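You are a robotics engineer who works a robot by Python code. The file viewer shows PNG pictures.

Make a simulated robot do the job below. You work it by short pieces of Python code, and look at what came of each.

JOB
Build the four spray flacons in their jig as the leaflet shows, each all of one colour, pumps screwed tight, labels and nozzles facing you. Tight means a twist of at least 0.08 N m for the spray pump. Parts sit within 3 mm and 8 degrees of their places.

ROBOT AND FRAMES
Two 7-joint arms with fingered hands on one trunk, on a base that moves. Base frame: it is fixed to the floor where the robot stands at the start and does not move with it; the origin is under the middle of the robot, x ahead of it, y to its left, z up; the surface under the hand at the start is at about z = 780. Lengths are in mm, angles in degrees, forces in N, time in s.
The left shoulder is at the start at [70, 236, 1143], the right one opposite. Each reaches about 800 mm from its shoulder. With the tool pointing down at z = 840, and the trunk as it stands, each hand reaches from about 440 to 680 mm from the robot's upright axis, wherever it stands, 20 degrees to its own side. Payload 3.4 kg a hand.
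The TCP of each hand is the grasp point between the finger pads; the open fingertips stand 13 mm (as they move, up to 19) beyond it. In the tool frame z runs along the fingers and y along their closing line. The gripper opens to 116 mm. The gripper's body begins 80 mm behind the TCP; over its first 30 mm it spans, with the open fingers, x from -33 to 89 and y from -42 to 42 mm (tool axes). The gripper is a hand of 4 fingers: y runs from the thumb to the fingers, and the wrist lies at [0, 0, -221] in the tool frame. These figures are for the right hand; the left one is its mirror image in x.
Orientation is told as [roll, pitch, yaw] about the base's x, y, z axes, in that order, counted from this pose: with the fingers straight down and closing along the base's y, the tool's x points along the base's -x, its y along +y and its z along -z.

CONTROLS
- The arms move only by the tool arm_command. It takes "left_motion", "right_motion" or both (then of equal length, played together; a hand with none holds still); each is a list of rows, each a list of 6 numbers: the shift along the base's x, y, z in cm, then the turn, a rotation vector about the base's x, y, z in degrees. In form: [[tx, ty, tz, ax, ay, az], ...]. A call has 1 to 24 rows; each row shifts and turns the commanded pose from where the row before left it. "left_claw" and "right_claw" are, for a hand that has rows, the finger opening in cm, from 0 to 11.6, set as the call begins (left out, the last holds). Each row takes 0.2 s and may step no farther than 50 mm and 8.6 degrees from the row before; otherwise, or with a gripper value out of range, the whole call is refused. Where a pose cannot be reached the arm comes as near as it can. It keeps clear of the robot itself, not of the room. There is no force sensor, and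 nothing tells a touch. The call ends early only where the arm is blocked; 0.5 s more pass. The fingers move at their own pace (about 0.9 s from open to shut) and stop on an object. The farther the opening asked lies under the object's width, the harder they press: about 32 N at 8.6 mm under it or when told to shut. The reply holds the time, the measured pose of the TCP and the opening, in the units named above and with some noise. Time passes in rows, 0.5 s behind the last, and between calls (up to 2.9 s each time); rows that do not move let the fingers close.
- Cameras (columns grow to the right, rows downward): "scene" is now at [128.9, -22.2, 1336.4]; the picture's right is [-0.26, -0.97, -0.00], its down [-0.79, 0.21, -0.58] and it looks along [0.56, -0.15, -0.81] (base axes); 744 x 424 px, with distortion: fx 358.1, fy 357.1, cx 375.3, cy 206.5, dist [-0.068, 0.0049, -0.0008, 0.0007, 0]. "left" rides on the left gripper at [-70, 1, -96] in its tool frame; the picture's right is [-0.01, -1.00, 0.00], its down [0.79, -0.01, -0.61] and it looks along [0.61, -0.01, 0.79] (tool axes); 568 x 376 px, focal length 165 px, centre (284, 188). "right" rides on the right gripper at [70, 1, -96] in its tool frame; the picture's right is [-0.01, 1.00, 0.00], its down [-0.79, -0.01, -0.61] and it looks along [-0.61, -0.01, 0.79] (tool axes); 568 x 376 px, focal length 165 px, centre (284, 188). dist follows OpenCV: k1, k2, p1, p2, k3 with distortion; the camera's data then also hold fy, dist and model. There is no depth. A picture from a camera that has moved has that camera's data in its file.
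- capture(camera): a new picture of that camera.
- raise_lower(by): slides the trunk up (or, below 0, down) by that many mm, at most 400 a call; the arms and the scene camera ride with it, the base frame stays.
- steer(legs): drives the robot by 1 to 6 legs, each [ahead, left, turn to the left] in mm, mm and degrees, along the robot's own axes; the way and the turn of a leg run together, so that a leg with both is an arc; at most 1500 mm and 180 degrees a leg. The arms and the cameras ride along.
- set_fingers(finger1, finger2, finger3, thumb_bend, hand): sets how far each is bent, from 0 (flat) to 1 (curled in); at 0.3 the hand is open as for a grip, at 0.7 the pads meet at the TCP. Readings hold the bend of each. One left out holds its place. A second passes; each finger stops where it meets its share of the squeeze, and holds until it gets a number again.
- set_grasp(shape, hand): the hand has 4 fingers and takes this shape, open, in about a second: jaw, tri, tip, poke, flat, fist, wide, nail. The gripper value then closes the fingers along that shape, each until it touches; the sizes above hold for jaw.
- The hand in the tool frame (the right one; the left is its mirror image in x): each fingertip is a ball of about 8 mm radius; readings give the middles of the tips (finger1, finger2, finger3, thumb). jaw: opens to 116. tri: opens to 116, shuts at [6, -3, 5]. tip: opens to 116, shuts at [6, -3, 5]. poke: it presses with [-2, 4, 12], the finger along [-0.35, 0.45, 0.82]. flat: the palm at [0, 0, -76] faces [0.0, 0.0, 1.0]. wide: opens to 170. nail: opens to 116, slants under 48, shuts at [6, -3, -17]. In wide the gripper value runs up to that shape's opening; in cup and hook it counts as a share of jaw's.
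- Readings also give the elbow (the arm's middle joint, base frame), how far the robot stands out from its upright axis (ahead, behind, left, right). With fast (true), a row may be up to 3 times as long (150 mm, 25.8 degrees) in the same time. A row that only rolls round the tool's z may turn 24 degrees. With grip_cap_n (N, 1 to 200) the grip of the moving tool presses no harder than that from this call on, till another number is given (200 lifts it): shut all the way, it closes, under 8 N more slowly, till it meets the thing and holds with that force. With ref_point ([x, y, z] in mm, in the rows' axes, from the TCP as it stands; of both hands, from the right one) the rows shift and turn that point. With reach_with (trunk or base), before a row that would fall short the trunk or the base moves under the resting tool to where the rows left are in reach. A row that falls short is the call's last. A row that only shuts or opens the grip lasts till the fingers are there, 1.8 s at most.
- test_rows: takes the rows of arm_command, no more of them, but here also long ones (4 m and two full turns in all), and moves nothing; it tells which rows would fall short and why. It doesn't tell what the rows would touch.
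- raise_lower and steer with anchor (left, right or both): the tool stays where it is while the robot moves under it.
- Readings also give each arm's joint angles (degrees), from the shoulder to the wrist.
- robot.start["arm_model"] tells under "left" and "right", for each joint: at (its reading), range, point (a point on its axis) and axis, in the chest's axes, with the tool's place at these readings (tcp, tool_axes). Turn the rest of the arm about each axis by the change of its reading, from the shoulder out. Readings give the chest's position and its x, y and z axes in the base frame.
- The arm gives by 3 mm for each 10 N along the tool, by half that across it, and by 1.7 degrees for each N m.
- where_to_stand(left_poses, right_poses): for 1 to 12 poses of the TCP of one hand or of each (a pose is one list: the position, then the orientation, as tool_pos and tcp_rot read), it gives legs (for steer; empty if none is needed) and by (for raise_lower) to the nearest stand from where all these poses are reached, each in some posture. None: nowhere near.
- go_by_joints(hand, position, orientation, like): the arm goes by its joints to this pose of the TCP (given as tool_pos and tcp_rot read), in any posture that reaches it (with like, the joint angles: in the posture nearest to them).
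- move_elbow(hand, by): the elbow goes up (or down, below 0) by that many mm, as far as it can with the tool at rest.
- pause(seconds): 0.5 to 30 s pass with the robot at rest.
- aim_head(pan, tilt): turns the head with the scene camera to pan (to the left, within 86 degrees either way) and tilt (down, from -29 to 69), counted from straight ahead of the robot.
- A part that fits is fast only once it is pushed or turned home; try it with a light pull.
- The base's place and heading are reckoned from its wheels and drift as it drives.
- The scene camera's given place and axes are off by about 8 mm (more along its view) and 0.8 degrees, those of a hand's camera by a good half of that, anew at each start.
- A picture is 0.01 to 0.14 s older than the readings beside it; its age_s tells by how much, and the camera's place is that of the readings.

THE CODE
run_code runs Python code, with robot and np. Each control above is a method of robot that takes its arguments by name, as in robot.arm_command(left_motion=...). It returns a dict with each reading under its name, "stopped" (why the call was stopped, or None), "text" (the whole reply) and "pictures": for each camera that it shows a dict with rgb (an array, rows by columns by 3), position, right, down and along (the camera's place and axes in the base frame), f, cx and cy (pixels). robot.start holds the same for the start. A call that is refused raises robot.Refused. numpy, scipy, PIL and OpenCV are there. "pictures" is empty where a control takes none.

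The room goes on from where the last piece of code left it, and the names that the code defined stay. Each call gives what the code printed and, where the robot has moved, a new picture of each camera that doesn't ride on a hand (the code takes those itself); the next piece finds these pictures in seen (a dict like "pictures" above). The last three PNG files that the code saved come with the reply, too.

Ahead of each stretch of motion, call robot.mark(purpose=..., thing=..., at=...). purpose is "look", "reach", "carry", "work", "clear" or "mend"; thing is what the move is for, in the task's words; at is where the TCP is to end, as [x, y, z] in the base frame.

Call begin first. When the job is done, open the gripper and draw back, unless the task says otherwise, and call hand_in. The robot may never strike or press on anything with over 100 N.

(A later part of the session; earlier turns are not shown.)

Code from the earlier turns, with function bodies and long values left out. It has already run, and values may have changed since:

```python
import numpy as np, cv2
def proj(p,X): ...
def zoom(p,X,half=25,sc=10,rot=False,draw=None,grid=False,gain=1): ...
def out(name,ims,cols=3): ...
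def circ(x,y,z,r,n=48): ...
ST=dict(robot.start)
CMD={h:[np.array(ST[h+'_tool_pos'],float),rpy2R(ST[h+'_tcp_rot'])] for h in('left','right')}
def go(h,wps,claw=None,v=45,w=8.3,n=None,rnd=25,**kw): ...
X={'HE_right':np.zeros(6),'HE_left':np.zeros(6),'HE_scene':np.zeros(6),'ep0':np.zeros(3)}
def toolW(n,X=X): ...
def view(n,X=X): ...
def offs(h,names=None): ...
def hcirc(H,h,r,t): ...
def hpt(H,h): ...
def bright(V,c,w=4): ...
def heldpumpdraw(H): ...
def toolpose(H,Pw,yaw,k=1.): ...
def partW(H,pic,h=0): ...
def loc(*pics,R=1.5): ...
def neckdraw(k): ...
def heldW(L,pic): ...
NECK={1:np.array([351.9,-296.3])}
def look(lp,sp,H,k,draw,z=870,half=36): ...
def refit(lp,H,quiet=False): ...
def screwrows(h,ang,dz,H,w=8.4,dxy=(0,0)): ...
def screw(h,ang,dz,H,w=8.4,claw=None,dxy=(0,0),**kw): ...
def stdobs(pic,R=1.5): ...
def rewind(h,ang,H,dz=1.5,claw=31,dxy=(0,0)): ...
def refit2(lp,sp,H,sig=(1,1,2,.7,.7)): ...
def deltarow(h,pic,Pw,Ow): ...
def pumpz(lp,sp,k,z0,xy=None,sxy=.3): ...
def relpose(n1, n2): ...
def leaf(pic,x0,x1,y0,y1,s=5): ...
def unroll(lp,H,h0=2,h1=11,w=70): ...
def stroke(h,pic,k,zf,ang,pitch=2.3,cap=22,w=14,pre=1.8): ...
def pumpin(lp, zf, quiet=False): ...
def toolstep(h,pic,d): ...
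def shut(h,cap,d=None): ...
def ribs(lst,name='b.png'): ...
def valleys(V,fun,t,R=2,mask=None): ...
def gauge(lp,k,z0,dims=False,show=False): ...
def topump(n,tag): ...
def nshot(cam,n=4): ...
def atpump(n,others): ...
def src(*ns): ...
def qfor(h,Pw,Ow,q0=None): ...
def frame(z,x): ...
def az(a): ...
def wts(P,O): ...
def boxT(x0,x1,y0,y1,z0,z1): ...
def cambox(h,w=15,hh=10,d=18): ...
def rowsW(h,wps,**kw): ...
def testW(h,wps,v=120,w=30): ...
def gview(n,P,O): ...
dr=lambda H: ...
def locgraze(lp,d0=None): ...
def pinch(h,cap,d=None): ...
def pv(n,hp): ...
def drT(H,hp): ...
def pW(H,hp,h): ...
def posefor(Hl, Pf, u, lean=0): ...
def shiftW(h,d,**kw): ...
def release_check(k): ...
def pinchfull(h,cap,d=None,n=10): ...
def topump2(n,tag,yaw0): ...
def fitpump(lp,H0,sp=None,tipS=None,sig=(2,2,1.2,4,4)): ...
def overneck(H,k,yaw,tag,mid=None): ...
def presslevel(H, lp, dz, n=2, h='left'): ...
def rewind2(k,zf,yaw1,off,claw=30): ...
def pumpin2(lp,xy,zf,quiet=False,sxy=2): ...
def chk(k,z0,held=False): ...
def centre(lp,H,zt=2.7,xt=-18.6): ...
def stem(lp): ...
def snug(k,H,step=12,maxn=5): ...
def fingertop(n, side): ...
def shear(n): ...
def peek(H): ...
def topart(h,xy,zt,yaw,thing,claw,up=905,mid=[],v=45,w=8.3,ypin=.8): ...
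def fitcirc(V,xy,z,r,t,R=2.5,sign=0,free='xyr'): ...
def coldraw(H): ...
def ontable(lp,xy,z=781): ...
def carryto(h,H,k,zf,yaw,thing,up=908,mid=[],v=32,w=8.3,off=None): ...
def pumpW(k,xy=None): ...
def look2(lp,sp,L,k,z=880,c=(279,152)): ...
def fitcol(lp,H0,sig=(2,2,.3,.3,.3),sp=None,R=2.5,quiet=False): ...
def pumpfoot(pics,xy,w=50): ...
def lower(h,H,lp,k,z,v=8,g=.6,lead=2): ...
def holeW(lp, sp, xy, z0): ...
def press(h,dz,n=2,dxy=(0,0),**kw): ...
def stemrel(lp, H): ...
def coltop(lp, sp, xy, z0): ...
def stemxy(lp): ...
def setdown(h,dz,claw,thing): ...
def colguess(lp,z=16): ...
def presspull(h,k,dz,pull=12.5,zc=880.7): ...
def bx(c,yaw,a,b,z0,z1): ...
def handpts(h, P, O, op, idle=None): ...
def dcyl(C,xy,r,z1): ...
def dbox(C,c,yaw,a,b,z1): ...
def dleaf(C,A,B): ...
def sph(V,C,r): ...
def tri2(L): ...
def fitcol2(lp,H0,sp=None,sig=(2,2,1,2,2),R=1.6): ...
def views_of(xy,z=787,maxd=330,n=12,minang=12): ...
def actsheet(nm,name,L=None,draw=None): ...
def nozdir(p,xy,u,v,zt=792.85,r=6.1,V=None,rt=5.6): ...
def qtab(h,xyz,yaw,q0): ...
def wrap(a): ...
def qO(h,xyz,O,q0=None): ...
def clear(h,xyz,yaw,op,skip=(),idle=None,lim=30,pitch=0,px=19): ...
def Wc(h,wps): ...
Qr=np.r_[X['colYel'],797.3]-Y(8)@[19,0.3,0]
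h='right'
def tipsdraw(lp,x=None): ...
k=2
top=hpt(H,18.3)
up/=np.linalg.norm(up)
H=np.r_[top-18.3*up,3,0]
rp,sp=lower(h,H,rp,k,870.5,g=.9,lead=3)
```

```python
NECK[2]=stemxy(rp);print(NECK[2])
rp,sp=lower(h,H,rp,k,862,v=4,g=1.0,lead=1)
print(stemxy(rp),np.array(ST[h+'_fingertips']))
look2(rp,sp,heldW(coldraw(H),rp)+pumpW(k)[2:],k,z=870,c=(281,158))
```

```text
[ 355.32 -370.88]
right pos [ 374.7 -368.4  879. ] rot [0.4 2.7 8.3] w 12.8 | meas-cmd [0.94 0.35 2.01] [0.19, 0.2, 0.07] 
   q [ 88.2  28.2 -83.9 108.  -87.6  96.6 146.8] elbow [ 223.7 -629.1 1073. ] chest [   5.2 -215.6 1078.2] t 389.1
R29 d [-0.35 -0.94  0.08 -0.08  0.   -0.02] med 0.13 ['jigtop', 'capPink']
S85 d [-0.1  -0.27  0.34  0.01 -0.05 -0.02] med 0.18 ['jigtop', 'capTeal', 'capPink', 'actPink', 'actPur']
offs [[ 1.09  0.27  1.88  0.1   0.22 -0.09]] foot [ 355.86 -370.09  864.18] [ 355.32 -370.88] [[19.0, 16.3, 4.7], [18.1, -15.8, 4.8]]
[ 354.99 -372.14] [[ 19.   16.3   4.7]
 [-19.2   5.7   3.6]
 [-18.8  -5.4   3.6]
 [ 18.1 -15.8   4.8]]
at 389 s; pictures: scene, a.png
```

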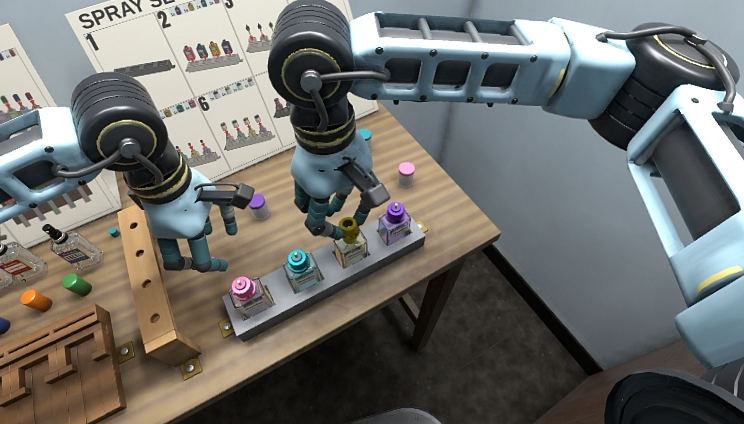

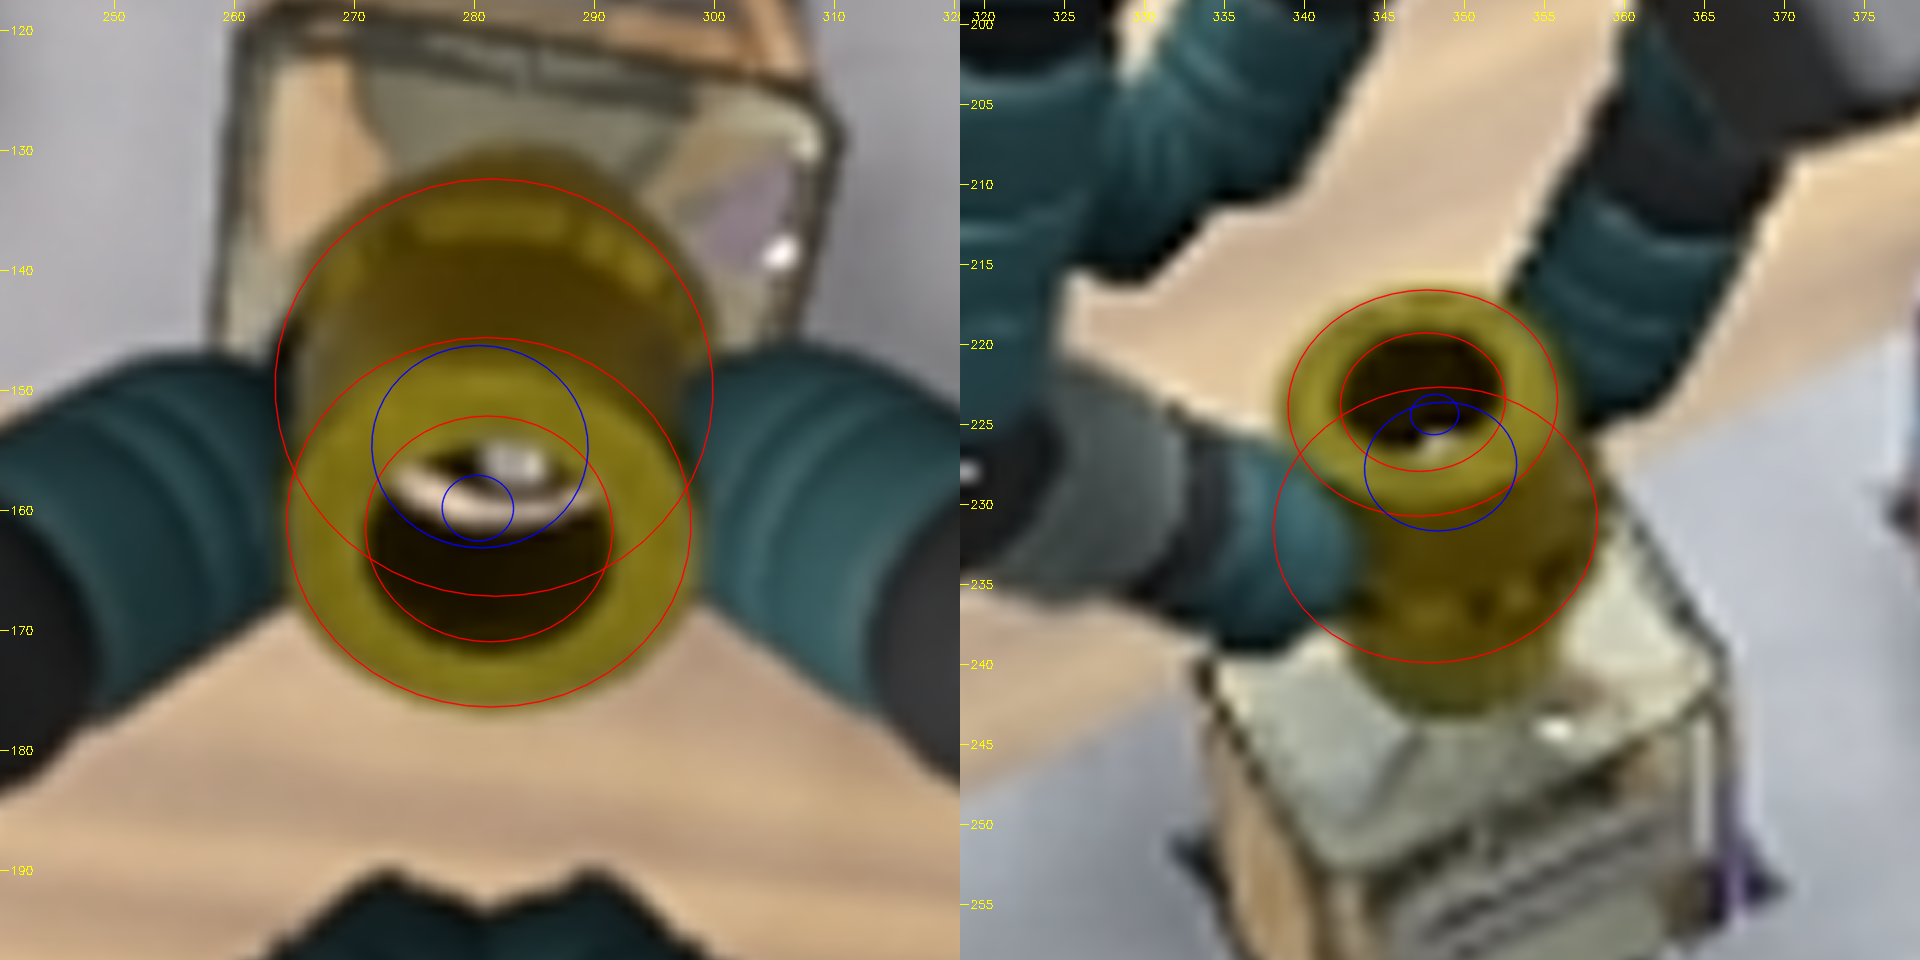

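```python
NECK[2]=np.array([352.1,-368.8])
Hn=fitcol2(rp,H+[0,0,-2,0,0],sp,sig=(2,2,2,4,3))
robot.mark(purpose='mend',thing='yellow collar',at=[370.5,-367.,884.])
f=partW(Hn,rp);dd=NECK[2]-f[:2]+[.5,0];print(dd)
C0=CMD[h][0].copy()
go(h,[(C0+[0,0,5],None),(C0+[dd[0],dd[1],6],None)],v=4,rnd=1)
rp=nshot(h);sp=nshot('scene');loc(rp,sp);print(offs(h,[rp]))
Hn=fitcol2(rp,Hn,sp,sig=(2,2,2,4,3))
look2(rp,sp,heldW(coldraw(Hn),rp)+pumpW(k),k,z=875,c=(281,158))
```

```text
held [16.73  0.73 16.93  1.01 -1.93] +- [0.2  0.24 0.44 0.73 0.9 ] med 0.5
  pinch [16.96  0.3   4.01] foot W [ 356.96 -369.52  862.76] tips [[19.0, 16.3, 4.7], [18.1, -15.8, 4.8]]
[-4.36  0.72]
right pos [ 369.5 -368.6  882.6] rot [0.3 2.6 8.2] w 12.8 | meas-cmd [ 0.1  -0.57 -0.39] [0.1, 0.08, -0.03] 
   q [ 88.6  28.5 -83.5 109.  -87.1  97.  147.6] elbow [ 225.8 -629.9 1074.7] chest [   5.4 -216.1 1078.1] t 390.1
R30 d [ 0.7  -0.98  0.38 -0.05 -0.   -0.03] med 0.20 ['jigtop', 'capPink']
S86 d [ 0.05 -0.14  0.3  -0.01 -0.02 -0.  ] med 0.17 ['jigtop', 'capTeal', 'capPink', 'actPink', 'actPur']
[[ 1.55  0.29  0.48  0.05  0.01 -0.14]]
held [17.87  1.45 15.08  3.24 -3.71] +- [0.23 0.23 0.43 0.76 0.84] med 0.51
  pinch [18.49  0.73  4.04] foot W [ 351.97 -368.2   869.2 ] tips [[19.0, 16.3, 4.7], [18.1, -15.8, 4.8]]
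at 390 s; pictures: scene, a.png
```

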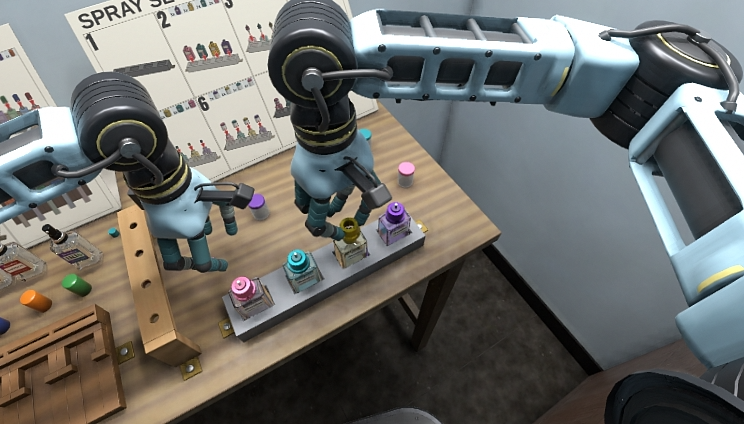

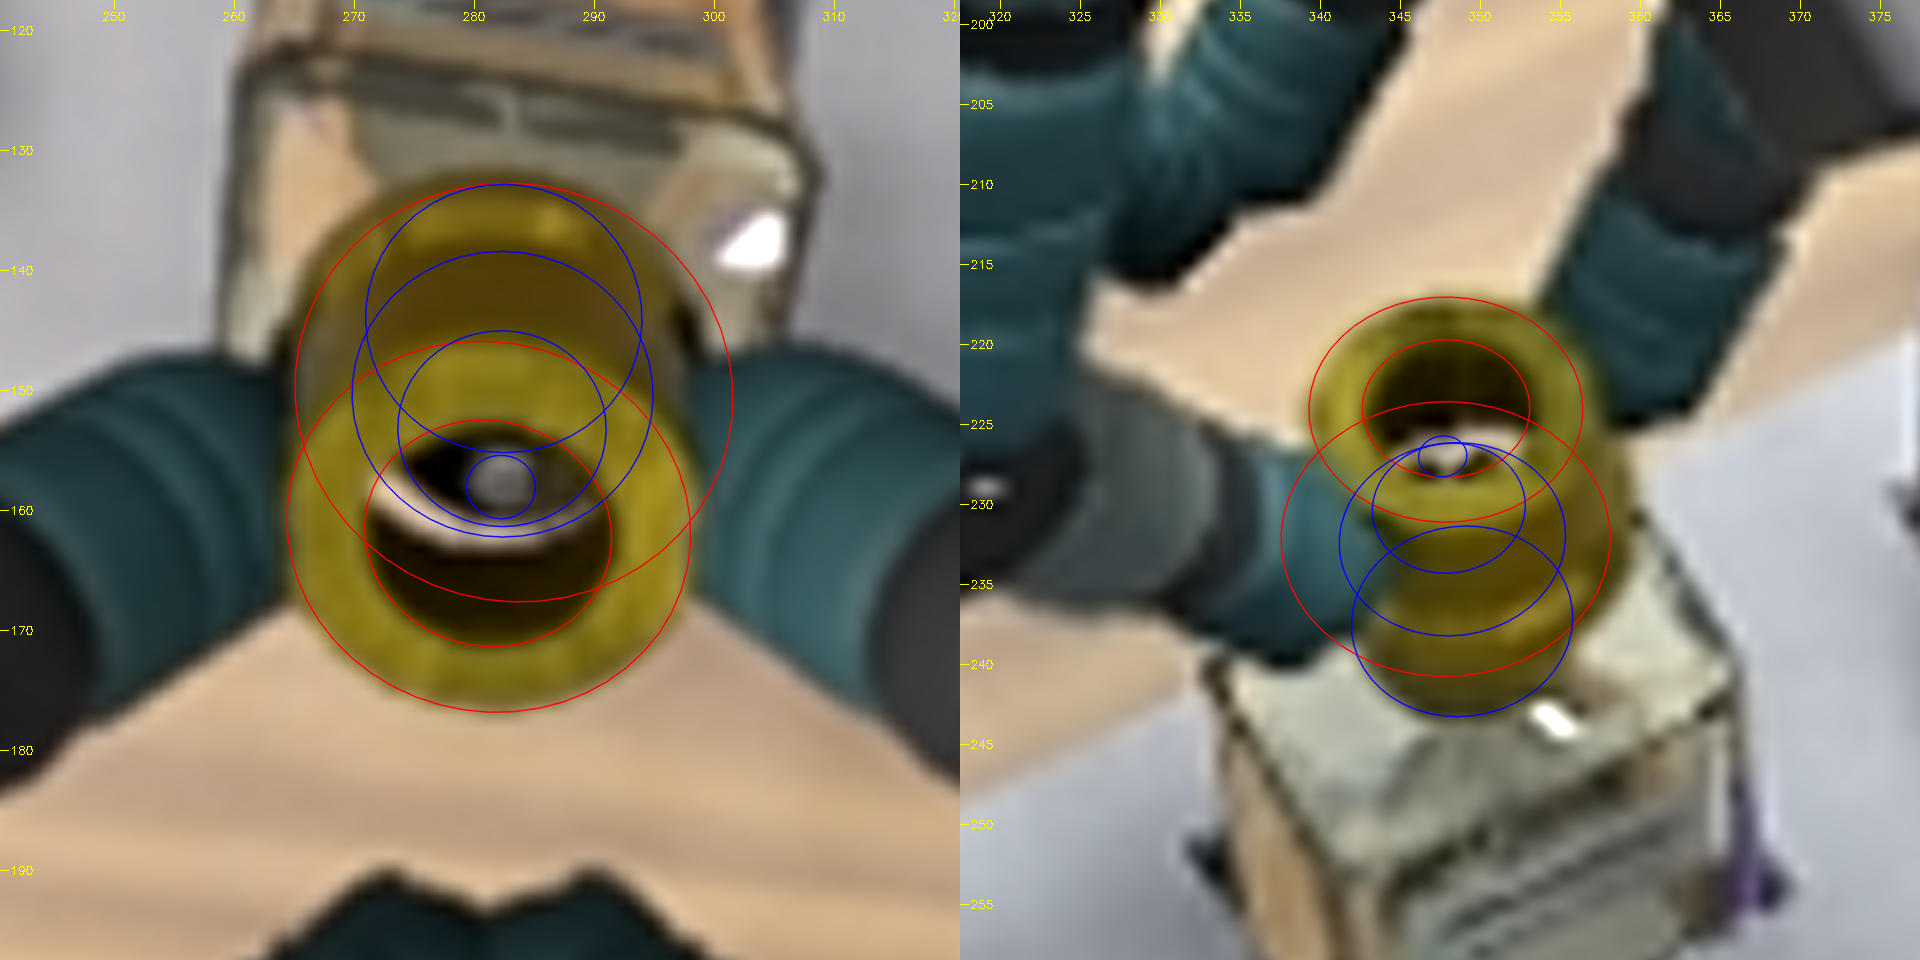

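```python
H=np.array([17.97,0.3,15.3,2.2,0]);print(partW(H,rp))
robot.mark(purpose='carry',thing='yellow collar',at=[370.,-367.5,868.])
rp,sp=lower(h,H,rp,k,861,v=4,g=1.0,lead=1)
look2(rp,sp,heldW(coldraw(H),rp)+pumpW(k)[2:],k,z=870,c=(281,158))
```

```text
[ 352.02 -369.36  868.98]
right pos [ 368.9 -367.3  874.5] rot [0.3 2.6 8.2] w 12.8 | meas-cmd [-0.58  0.17 -0.5 ] [0.1, 0.08, -0.03] 
   q [ 87.8  28.6 -84.2 109.4 -88.   96.2 147.8] elbow [ 226.7 -631.5 1070.3] chest [   5.5 -216.  1078.1] t 391.3
R31 d [ 0.41 -0.58  0.2  -0.06 -0.02 -0.03] med 0.10 ['jigtop', 'capPink']
S87 d [-0.2  -0.17  0.34 -0.   -0.04 -0.02] med 0.16 ['jigtop', 'capTeal', 'capPink', 'actPink', 'actPur']
offs [[ 0.21 -0.11 -0.27  0.06  0.09 -0.06]] foot [ 350.74 -369.22  860.28] [ 352.1 -368.8] [[19.0, 16.3, 4.7], [18.1, -15.8, 4.8]]
at 391 s; pictures: scene, a.png
```

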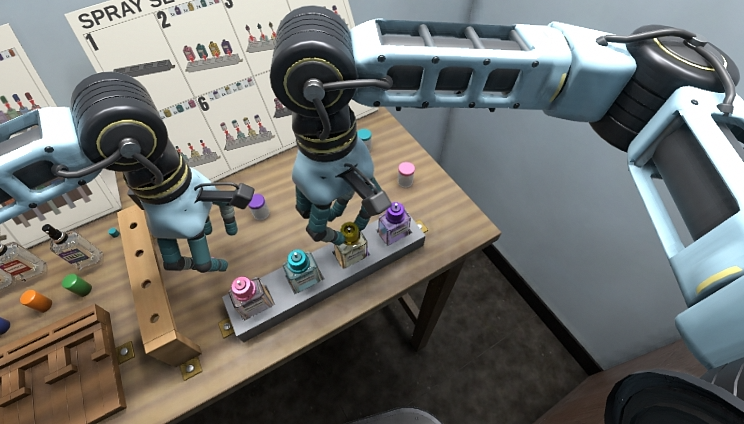

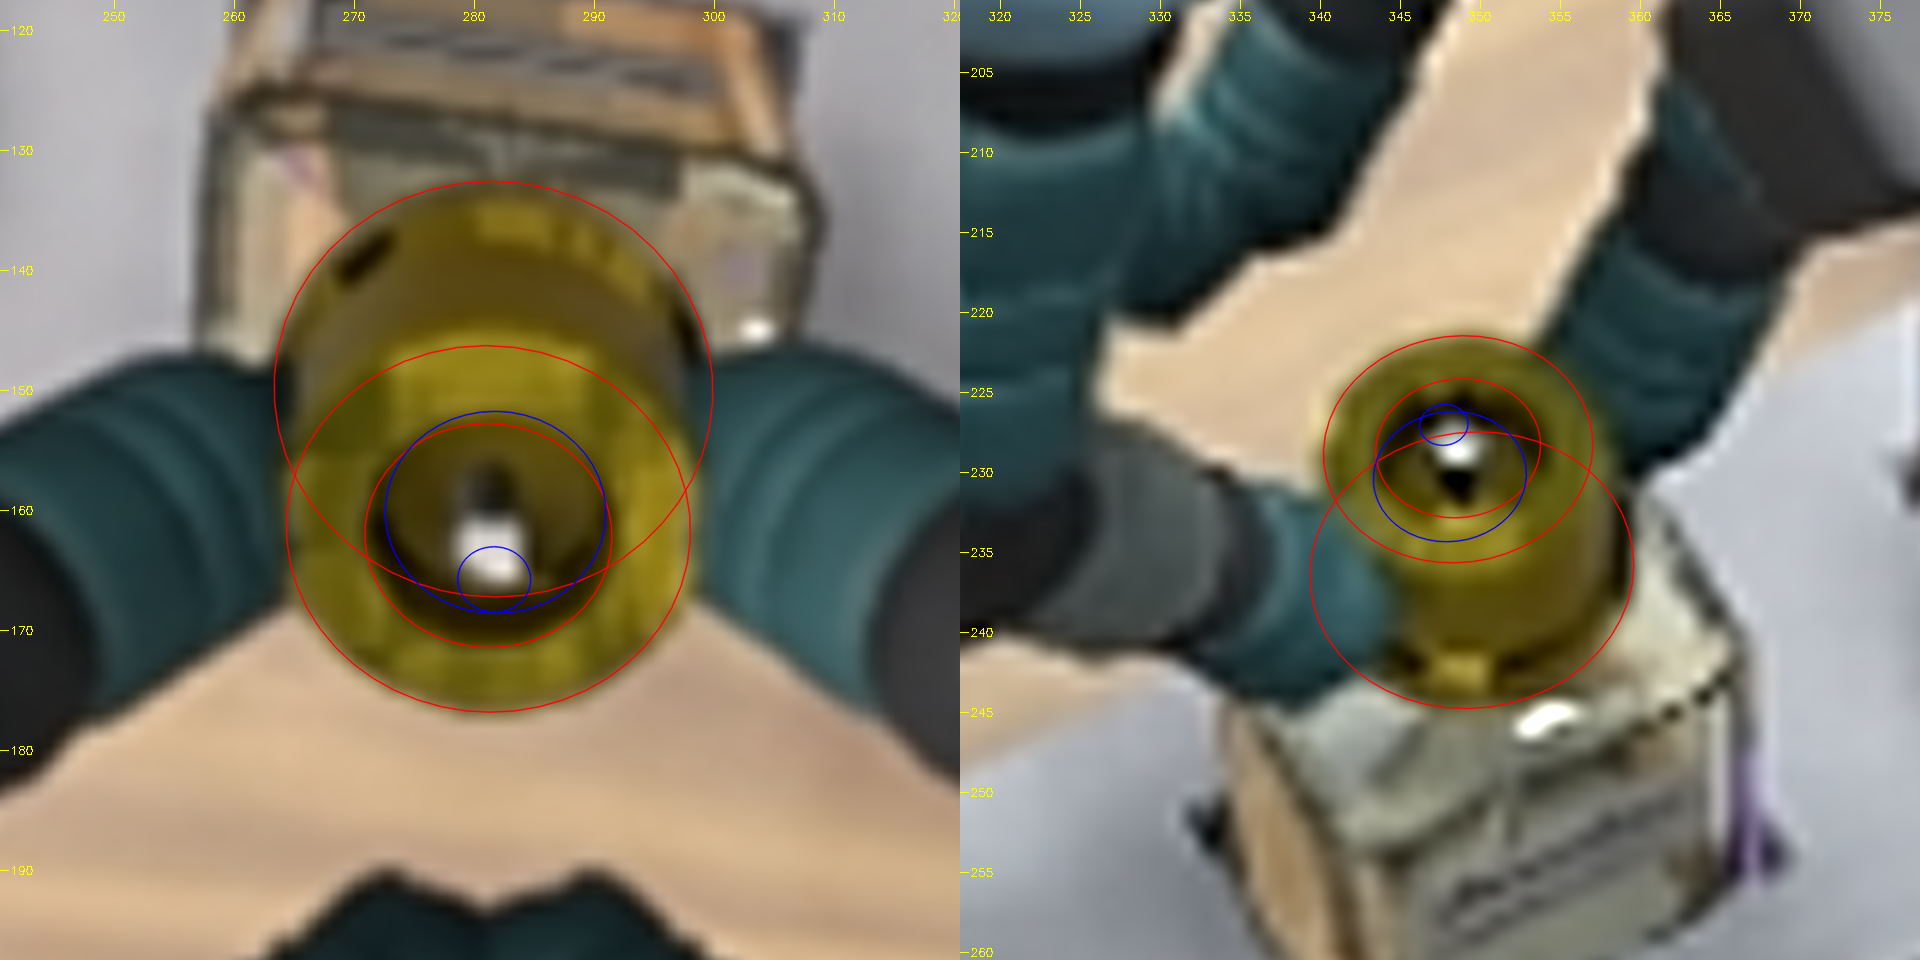

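```python
rp,sp=lower(h,H,rp,k,852.8,v=4.5,g=1.1,lead=3);print(stemxy(rp),CMD[h][0])
look2(rp,sp,heldW(coldraw(H),rp)+pumpW(k)[2:],k,z=865,c=(281,160))
```

```text
right pos [ 369.9 -365.4  867.7] rot [0.3 2.7 8.2] w 12.8 | meas-cmd [-1.07  1.6   0.17] [0.09, 0.18, -0.03] 
   q [ 87.1  28.4 -84.8 109.2 -88.9  95.5 147.6] elbow [ 225.7 -628.5 1066.9] chest [   5.6 -216.1 1078.1] t 392.1
R32 d [ 0.04 -0.68  0.35 -0.    0.02 -0.02] med 0.19 ['jigtop', 'capPink']
S88 d [-0.1  -0.14  0.31 -0.01 -0.04 -0.01] med 0.15 ['jigtop', 'capTeal', 'capPink', 'actPink', 'actPur']
offs [[-0.31  0.83  0.59  0.07  0.2  -0.1 ]] foot [ 351.69 -367.8   853.69] [ 352.1 -368.8] [[19.0, 16.3, 4.7], [18.1, -15.8, 4.8]]
[ 351.82 -368.23] [ 370.97 -367.    867.53]
at 392 s; pictures: scene, a.png
```

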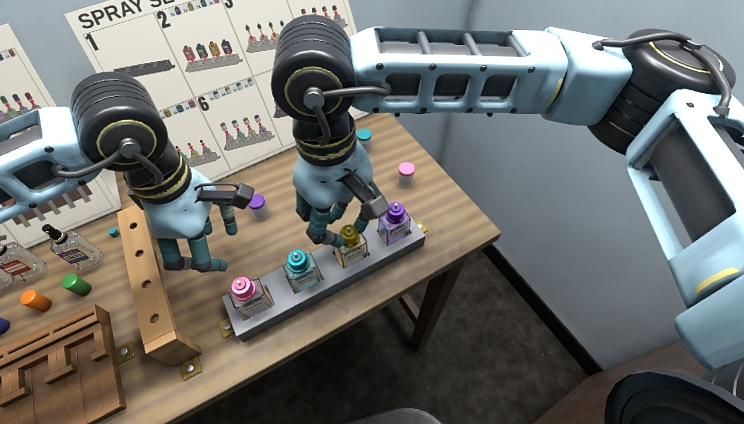

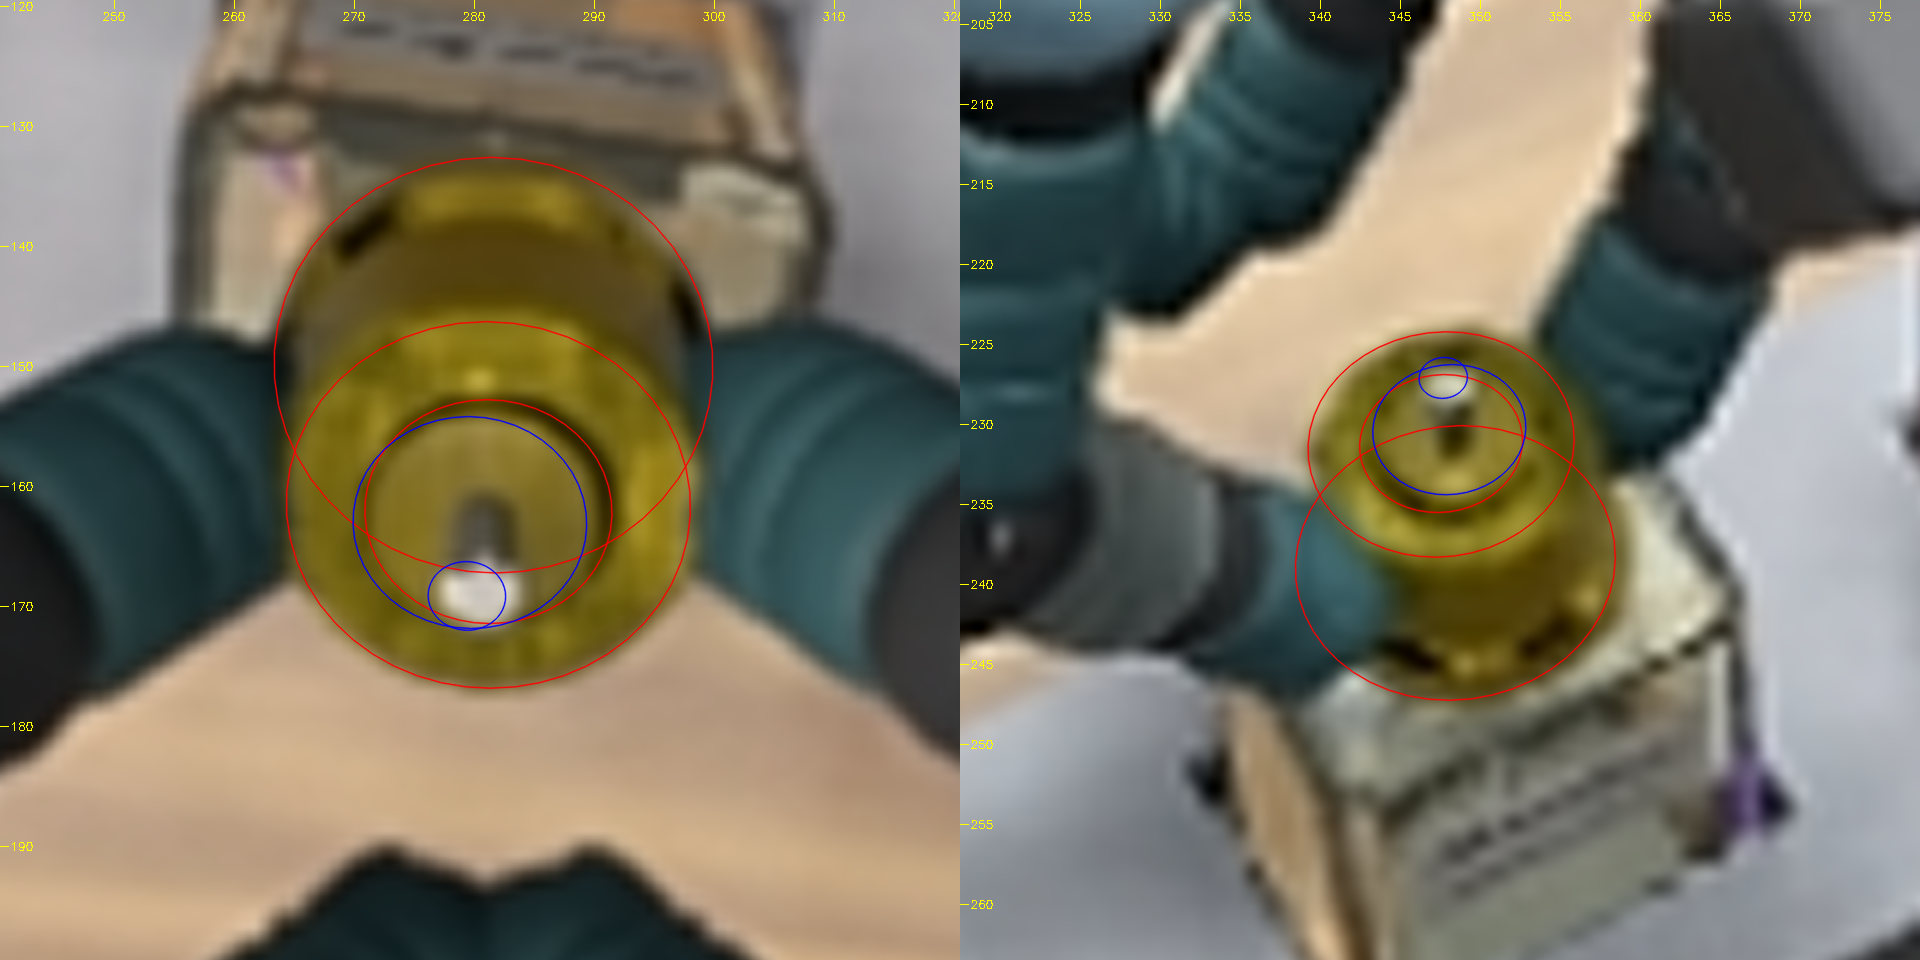

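```python
robot.mark(purpose='work',thing='yellow collar',at=[371.,-366.,864.])
rp,sp=press(h,-11.3,5,dxy=(0.2,-.4),grip_cap_n=28);print(stemxy(rp),coltop(rp,None,stemxy(rp),852));l0=rp
look2(rp,sp,pumpW(k)[2:]+[circ(*NECK[k],851.6,13.18)],k,z=865,c=(281,162))
```

```text
right pos [ 371.  -367.5  863.1] rot [0.4 2.9 8.2] w 13.5 | meas-cmd [-0.17 -0.1   6.87] [0.16, 0.39, -0.03] 
   q [ 86.6  28.4 -85.2 108.6 -89.3  95.1 147.1] elbow [ 226.2 -630.3 1062.7] chest [   3.7 -217.5 1077.8] t 393.4
R33 d [ 0.27 -0.55  0.09 -0.07 -0.02  0.01] med 0.12 ['jigtop', 'capPink']
S89 d [-0.05 -0.16  0.24 -0.   -0.05 -0.03] med 0.14 ['jigtop', 'capTeal', 'capPink', 'actPink', 'actPur']
offs [[ 0.    0.11  6.71  0.12  0.39 -0.09]] TCP [ 370.75 -366.72  862.93] [[19.0, 16.3, 4.7], [18.1, -15.0, 2.7]]
[ 351.1  -369.04] [ 350.01 -369.03  855.26]
at 393 s; pictures: scene, a.png
```

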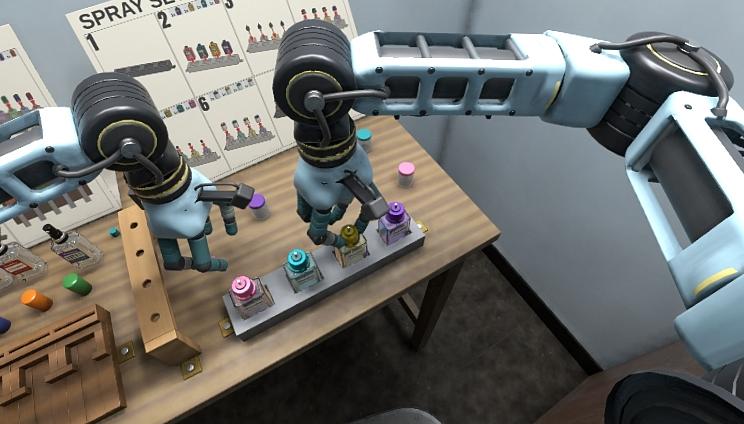

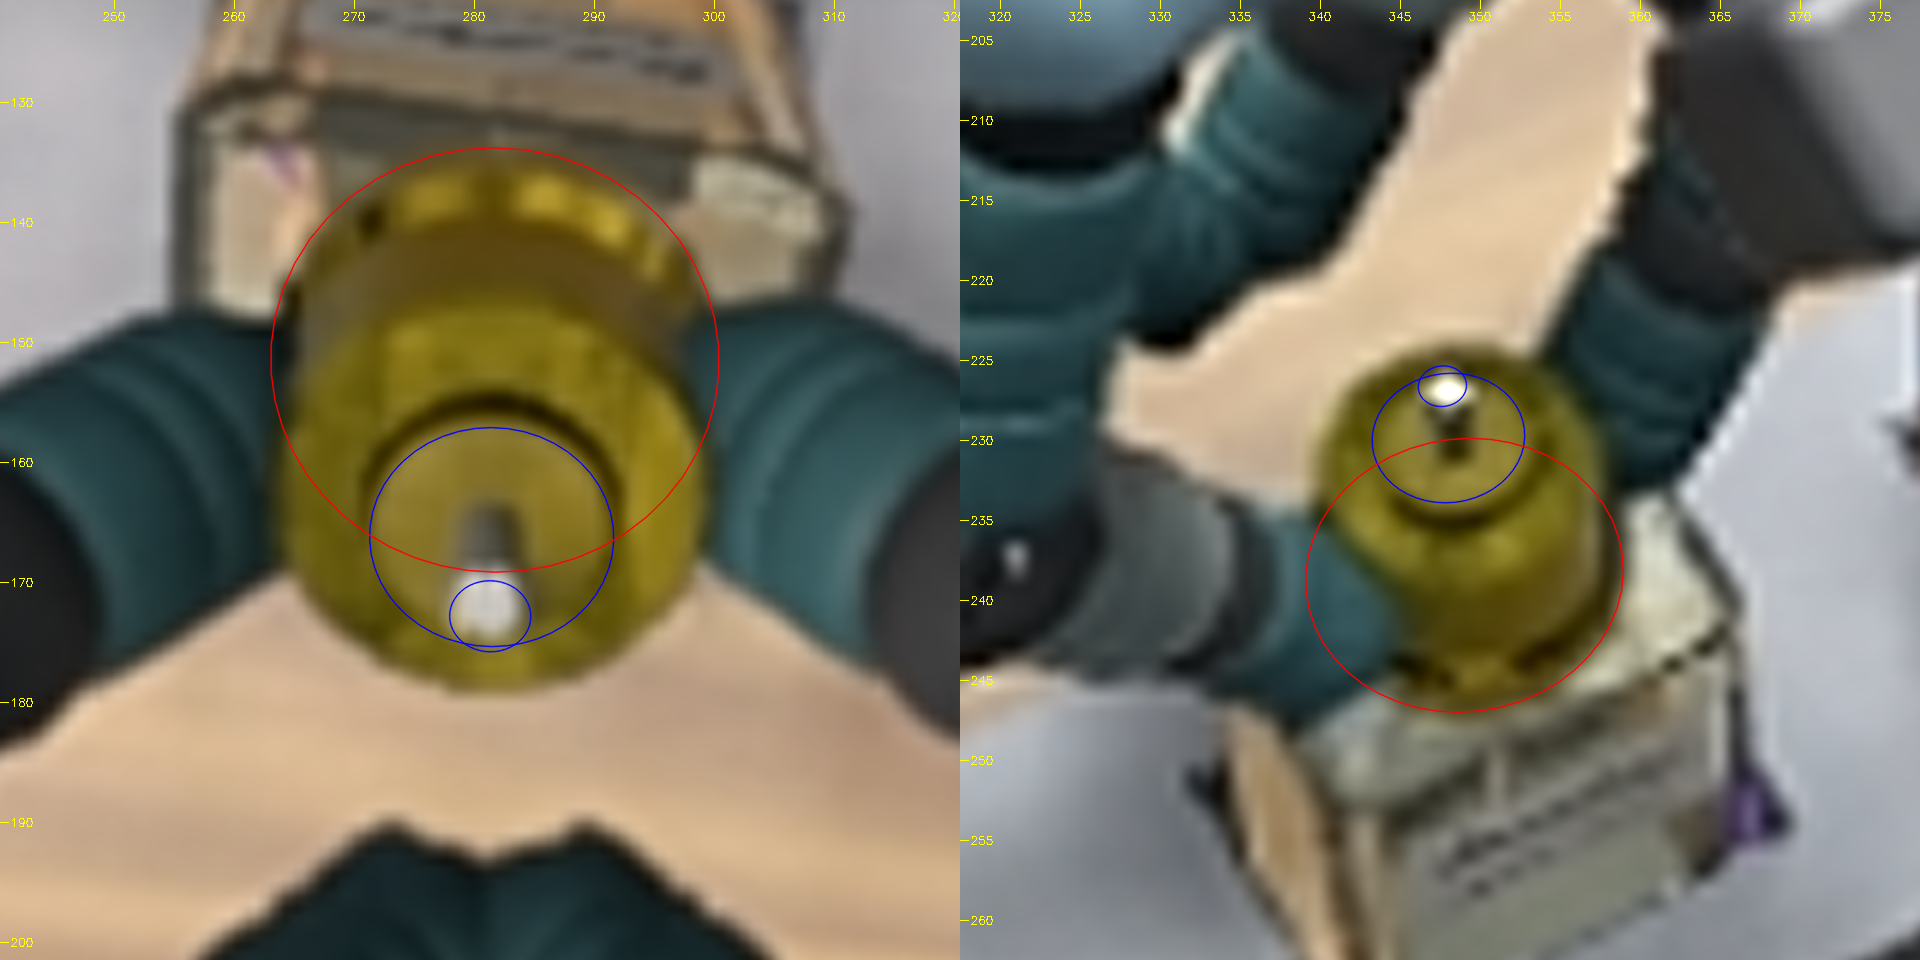

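```python
rp,sp=press(h,12,4)
c=proj(view(l0),[*NECK[k],867])[0]
out('a.png',[zoom(view(l0),c,40,12,draw=pumpW(k)[2:],gain=1.2),zoom(view(rp),c,40,12,draw=pumpW(k)[2:],gain=1.2)])
```

```text
right pos [ 370.9 -367.4  867.4] rot [0.4 2.7 8.2] w 13.4 | meas-cmd [-0.27  0.   -0.83] [0.19, 0.19, -0.03] 
   q [ 87.   28.6 -84.8 109.2 -88.9  95.6 147.5] elbow [ 225.  -631.3 1068.7] chest [   3.6 -216.9 1077.3] t 394.6
R34 d [-0.16 -0.54  0.26  0.03  0.04 -0.01] med 0.22 ['jigtop', 'capPink']
S90 d [ 0.23 -0.04  0.33 -0.05  0.02  0.04] med 0.16 ['jigtop', 'capTeal', 'capPink', 'actPink', 'actPur']
offs [[-0.33  0.33 -0.27  0.19  0.2  -0.1 ]] TCP [ 370.41 -366.51  867.95] [[19.0, 16.3, 4.7], [18.1, -15.0, 2.7]]
at 395 s; pictures: scene, a.png
```

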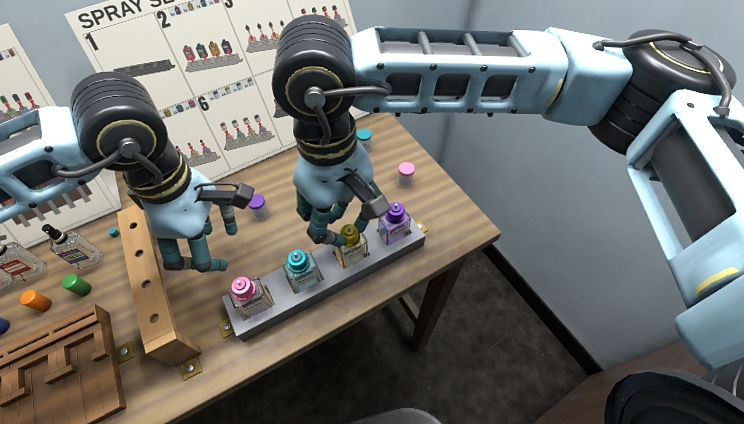

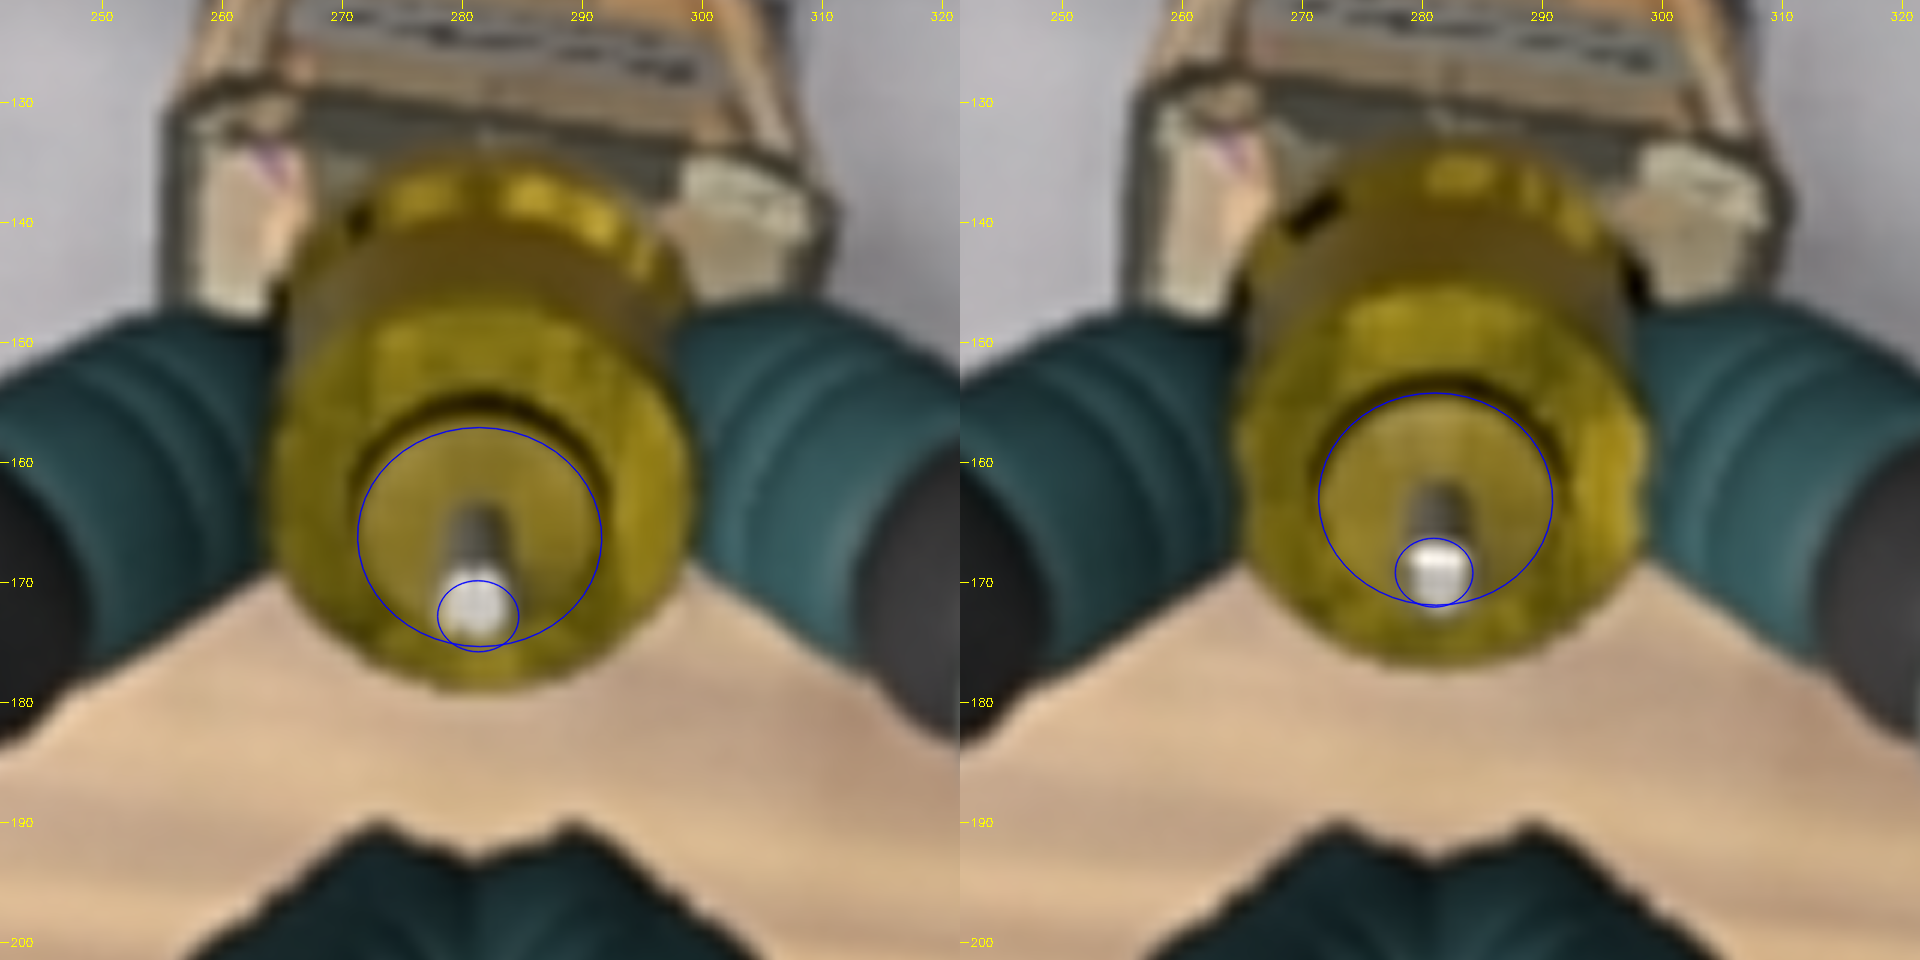

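```python
l1=rp;rp,sp=press(h,3.5,2)
out('a.png',[zoom(view(l1),c,40,12,draw=pumpW(k)[2:],gain=1.2),zoom(view(rp),c,40,12,draw=pumpW(k)[2:],gain=1.2)])
```

```text
right pos [ 370.6 -366.4  870.5] rot [0.4 2.6 8.2] w 13.4 | meas-cmd [-0.57  1.   -1.23] [0.2, 0.1, -0.03] 
   q [ 87.3  28.5 -84.5 109.2 -88.6  95.9 147.6] elbow [ 226.  -630.7 1065.3] chest [   3.7 -217.  1077.4] t 395.6
R35 d [ 0.12 -0.62  0.72 -0.01  0.01 -0.03] med 0.19 ['jigtop', 'capPink']
S91 d [-0.12 -0.16  0.39 -0.01 -0.03  0.01] med 0.14 ['jigtop', 'capTeal', 'capPink', 'actPink', 'actPur']
offs [[-0.52  0.7  -0.62  0.21  0.13 -0.1 ]] TCP [ 370.23 -366.14  871.11] [[19.0, 16.3, 4.7], [18.1, -15.0, 2.7]]
at 396 s; pictures: scene, a.png
```

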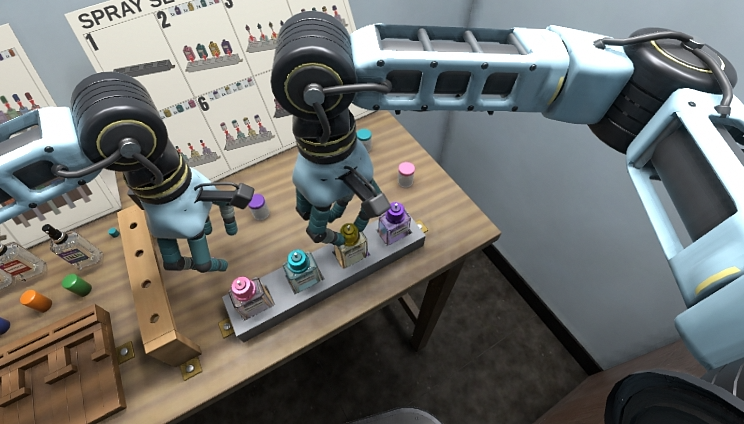

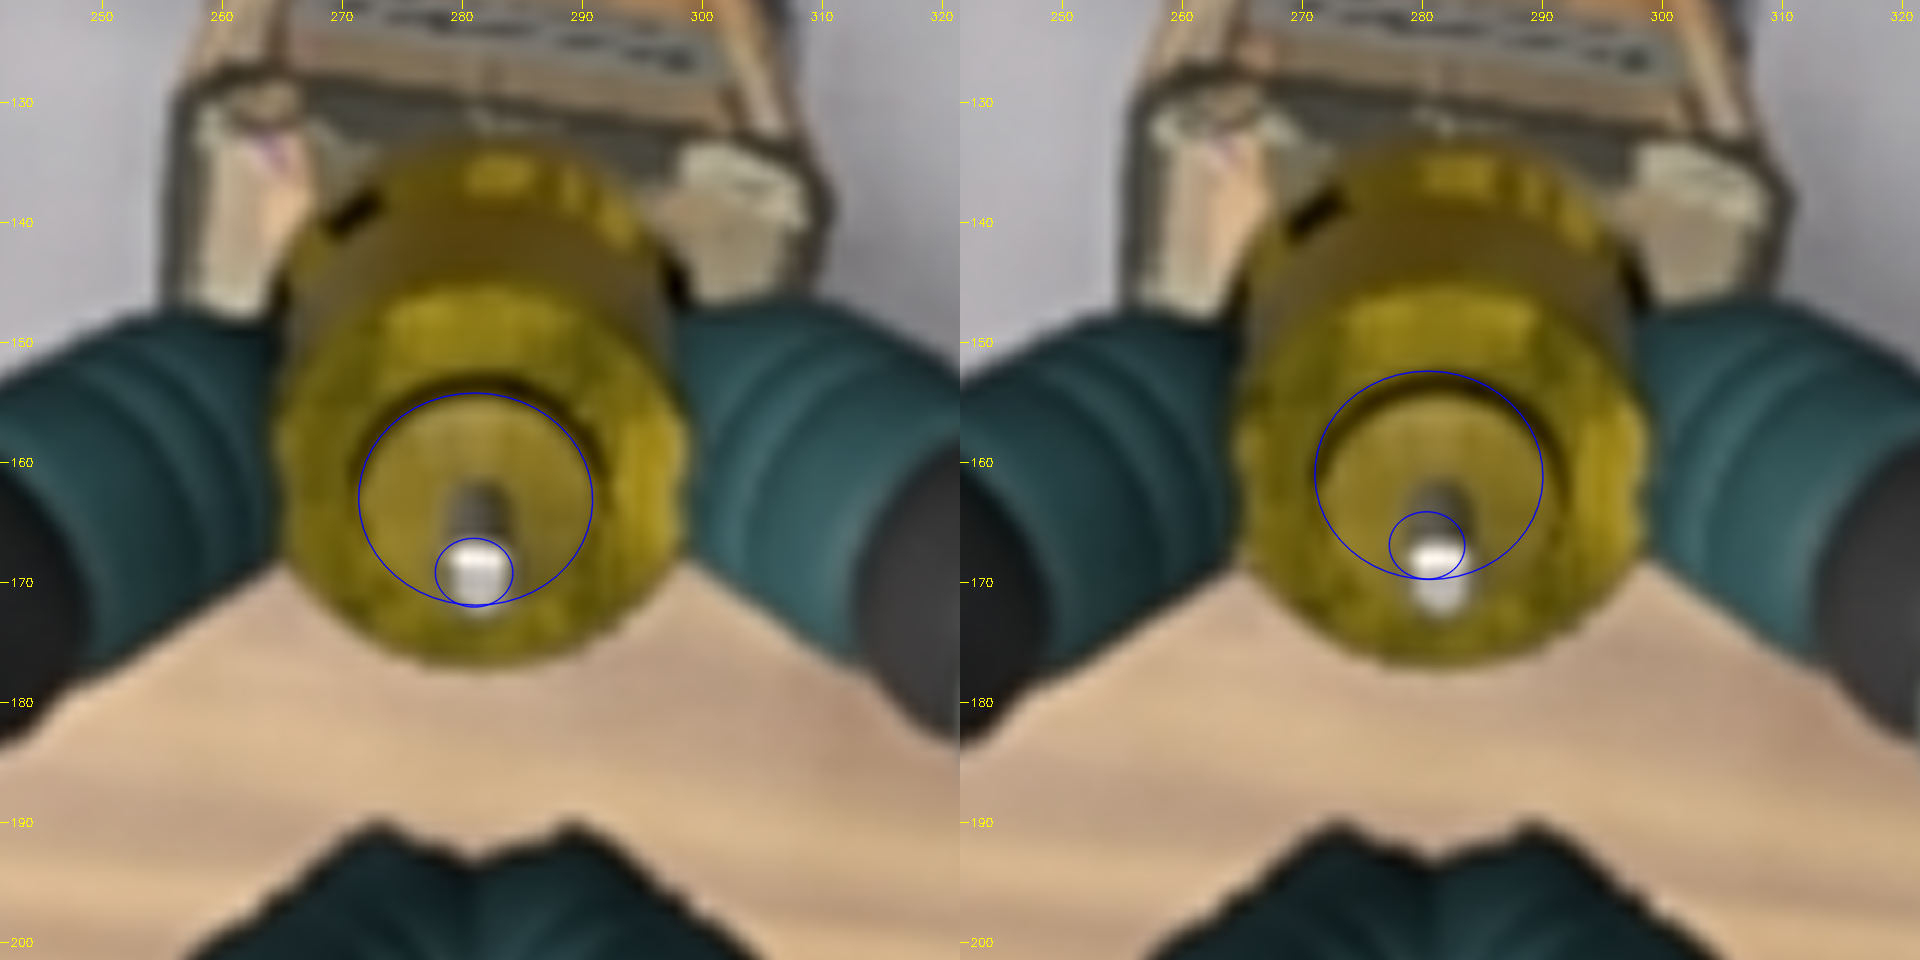

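```python
rp,sp=setdown(h,-5.2,38,'yellow collar');print(toolW(rp)[0],stemxy(rp),stemxy(sp))
lp=nshot('left');loc(lp);print(offs('left',[lp]),toolW(lp)[0],ontable(lp,X['actPink']))
V=view(lp)
out('a.png',[zoom(view(rp),c,40,12,draw=pumpW(k)[2:]+bx(NECK[k],0,25.6,37.2,844,845.5)[1:2],gain=1.2),zoom(V,(*X['actPink'],787),16,30,draw=[circ(*X['actPink'],792.85,5.8),circ(*X['actPink'],781,6)])])
print(fitcirc(V,X['actPink'],792.85,5.7,np.linspace(0,2*np.pi,40,endpoint=False),R=2,free='xyr'))
```

```text
R36 d [ 0.03 -0.56  0.6  -0.02  0.01 -0.03] med 0.11 ['jigtop']
S92 d [-0.07 -0.07  0.31 -0.02 -0.03  0.  ] med 0.18 ['jigtop', 'capTeal', 'capPink', 'actPink', 'actPur']
[ 370.8  -366.27  866.67] [ 352.76 -368.82] [ 352.21 -368.78]
L166 d [-0.03  0.51  0.09  0.01  0.02  0.04] med 0.12 ['jigtop', 'actPink']
[[ 2.54 -0.17 -1.25 -0.42  0.32  0.38]] [ 445.64 -203.8   836.45] [18.23 -1.37 55.27 -0.53  0.31]
(array([ 454.26, -188.36,  792.85,    5.81]), 0.1)
at 398 s; pictures: scene, a.png
```

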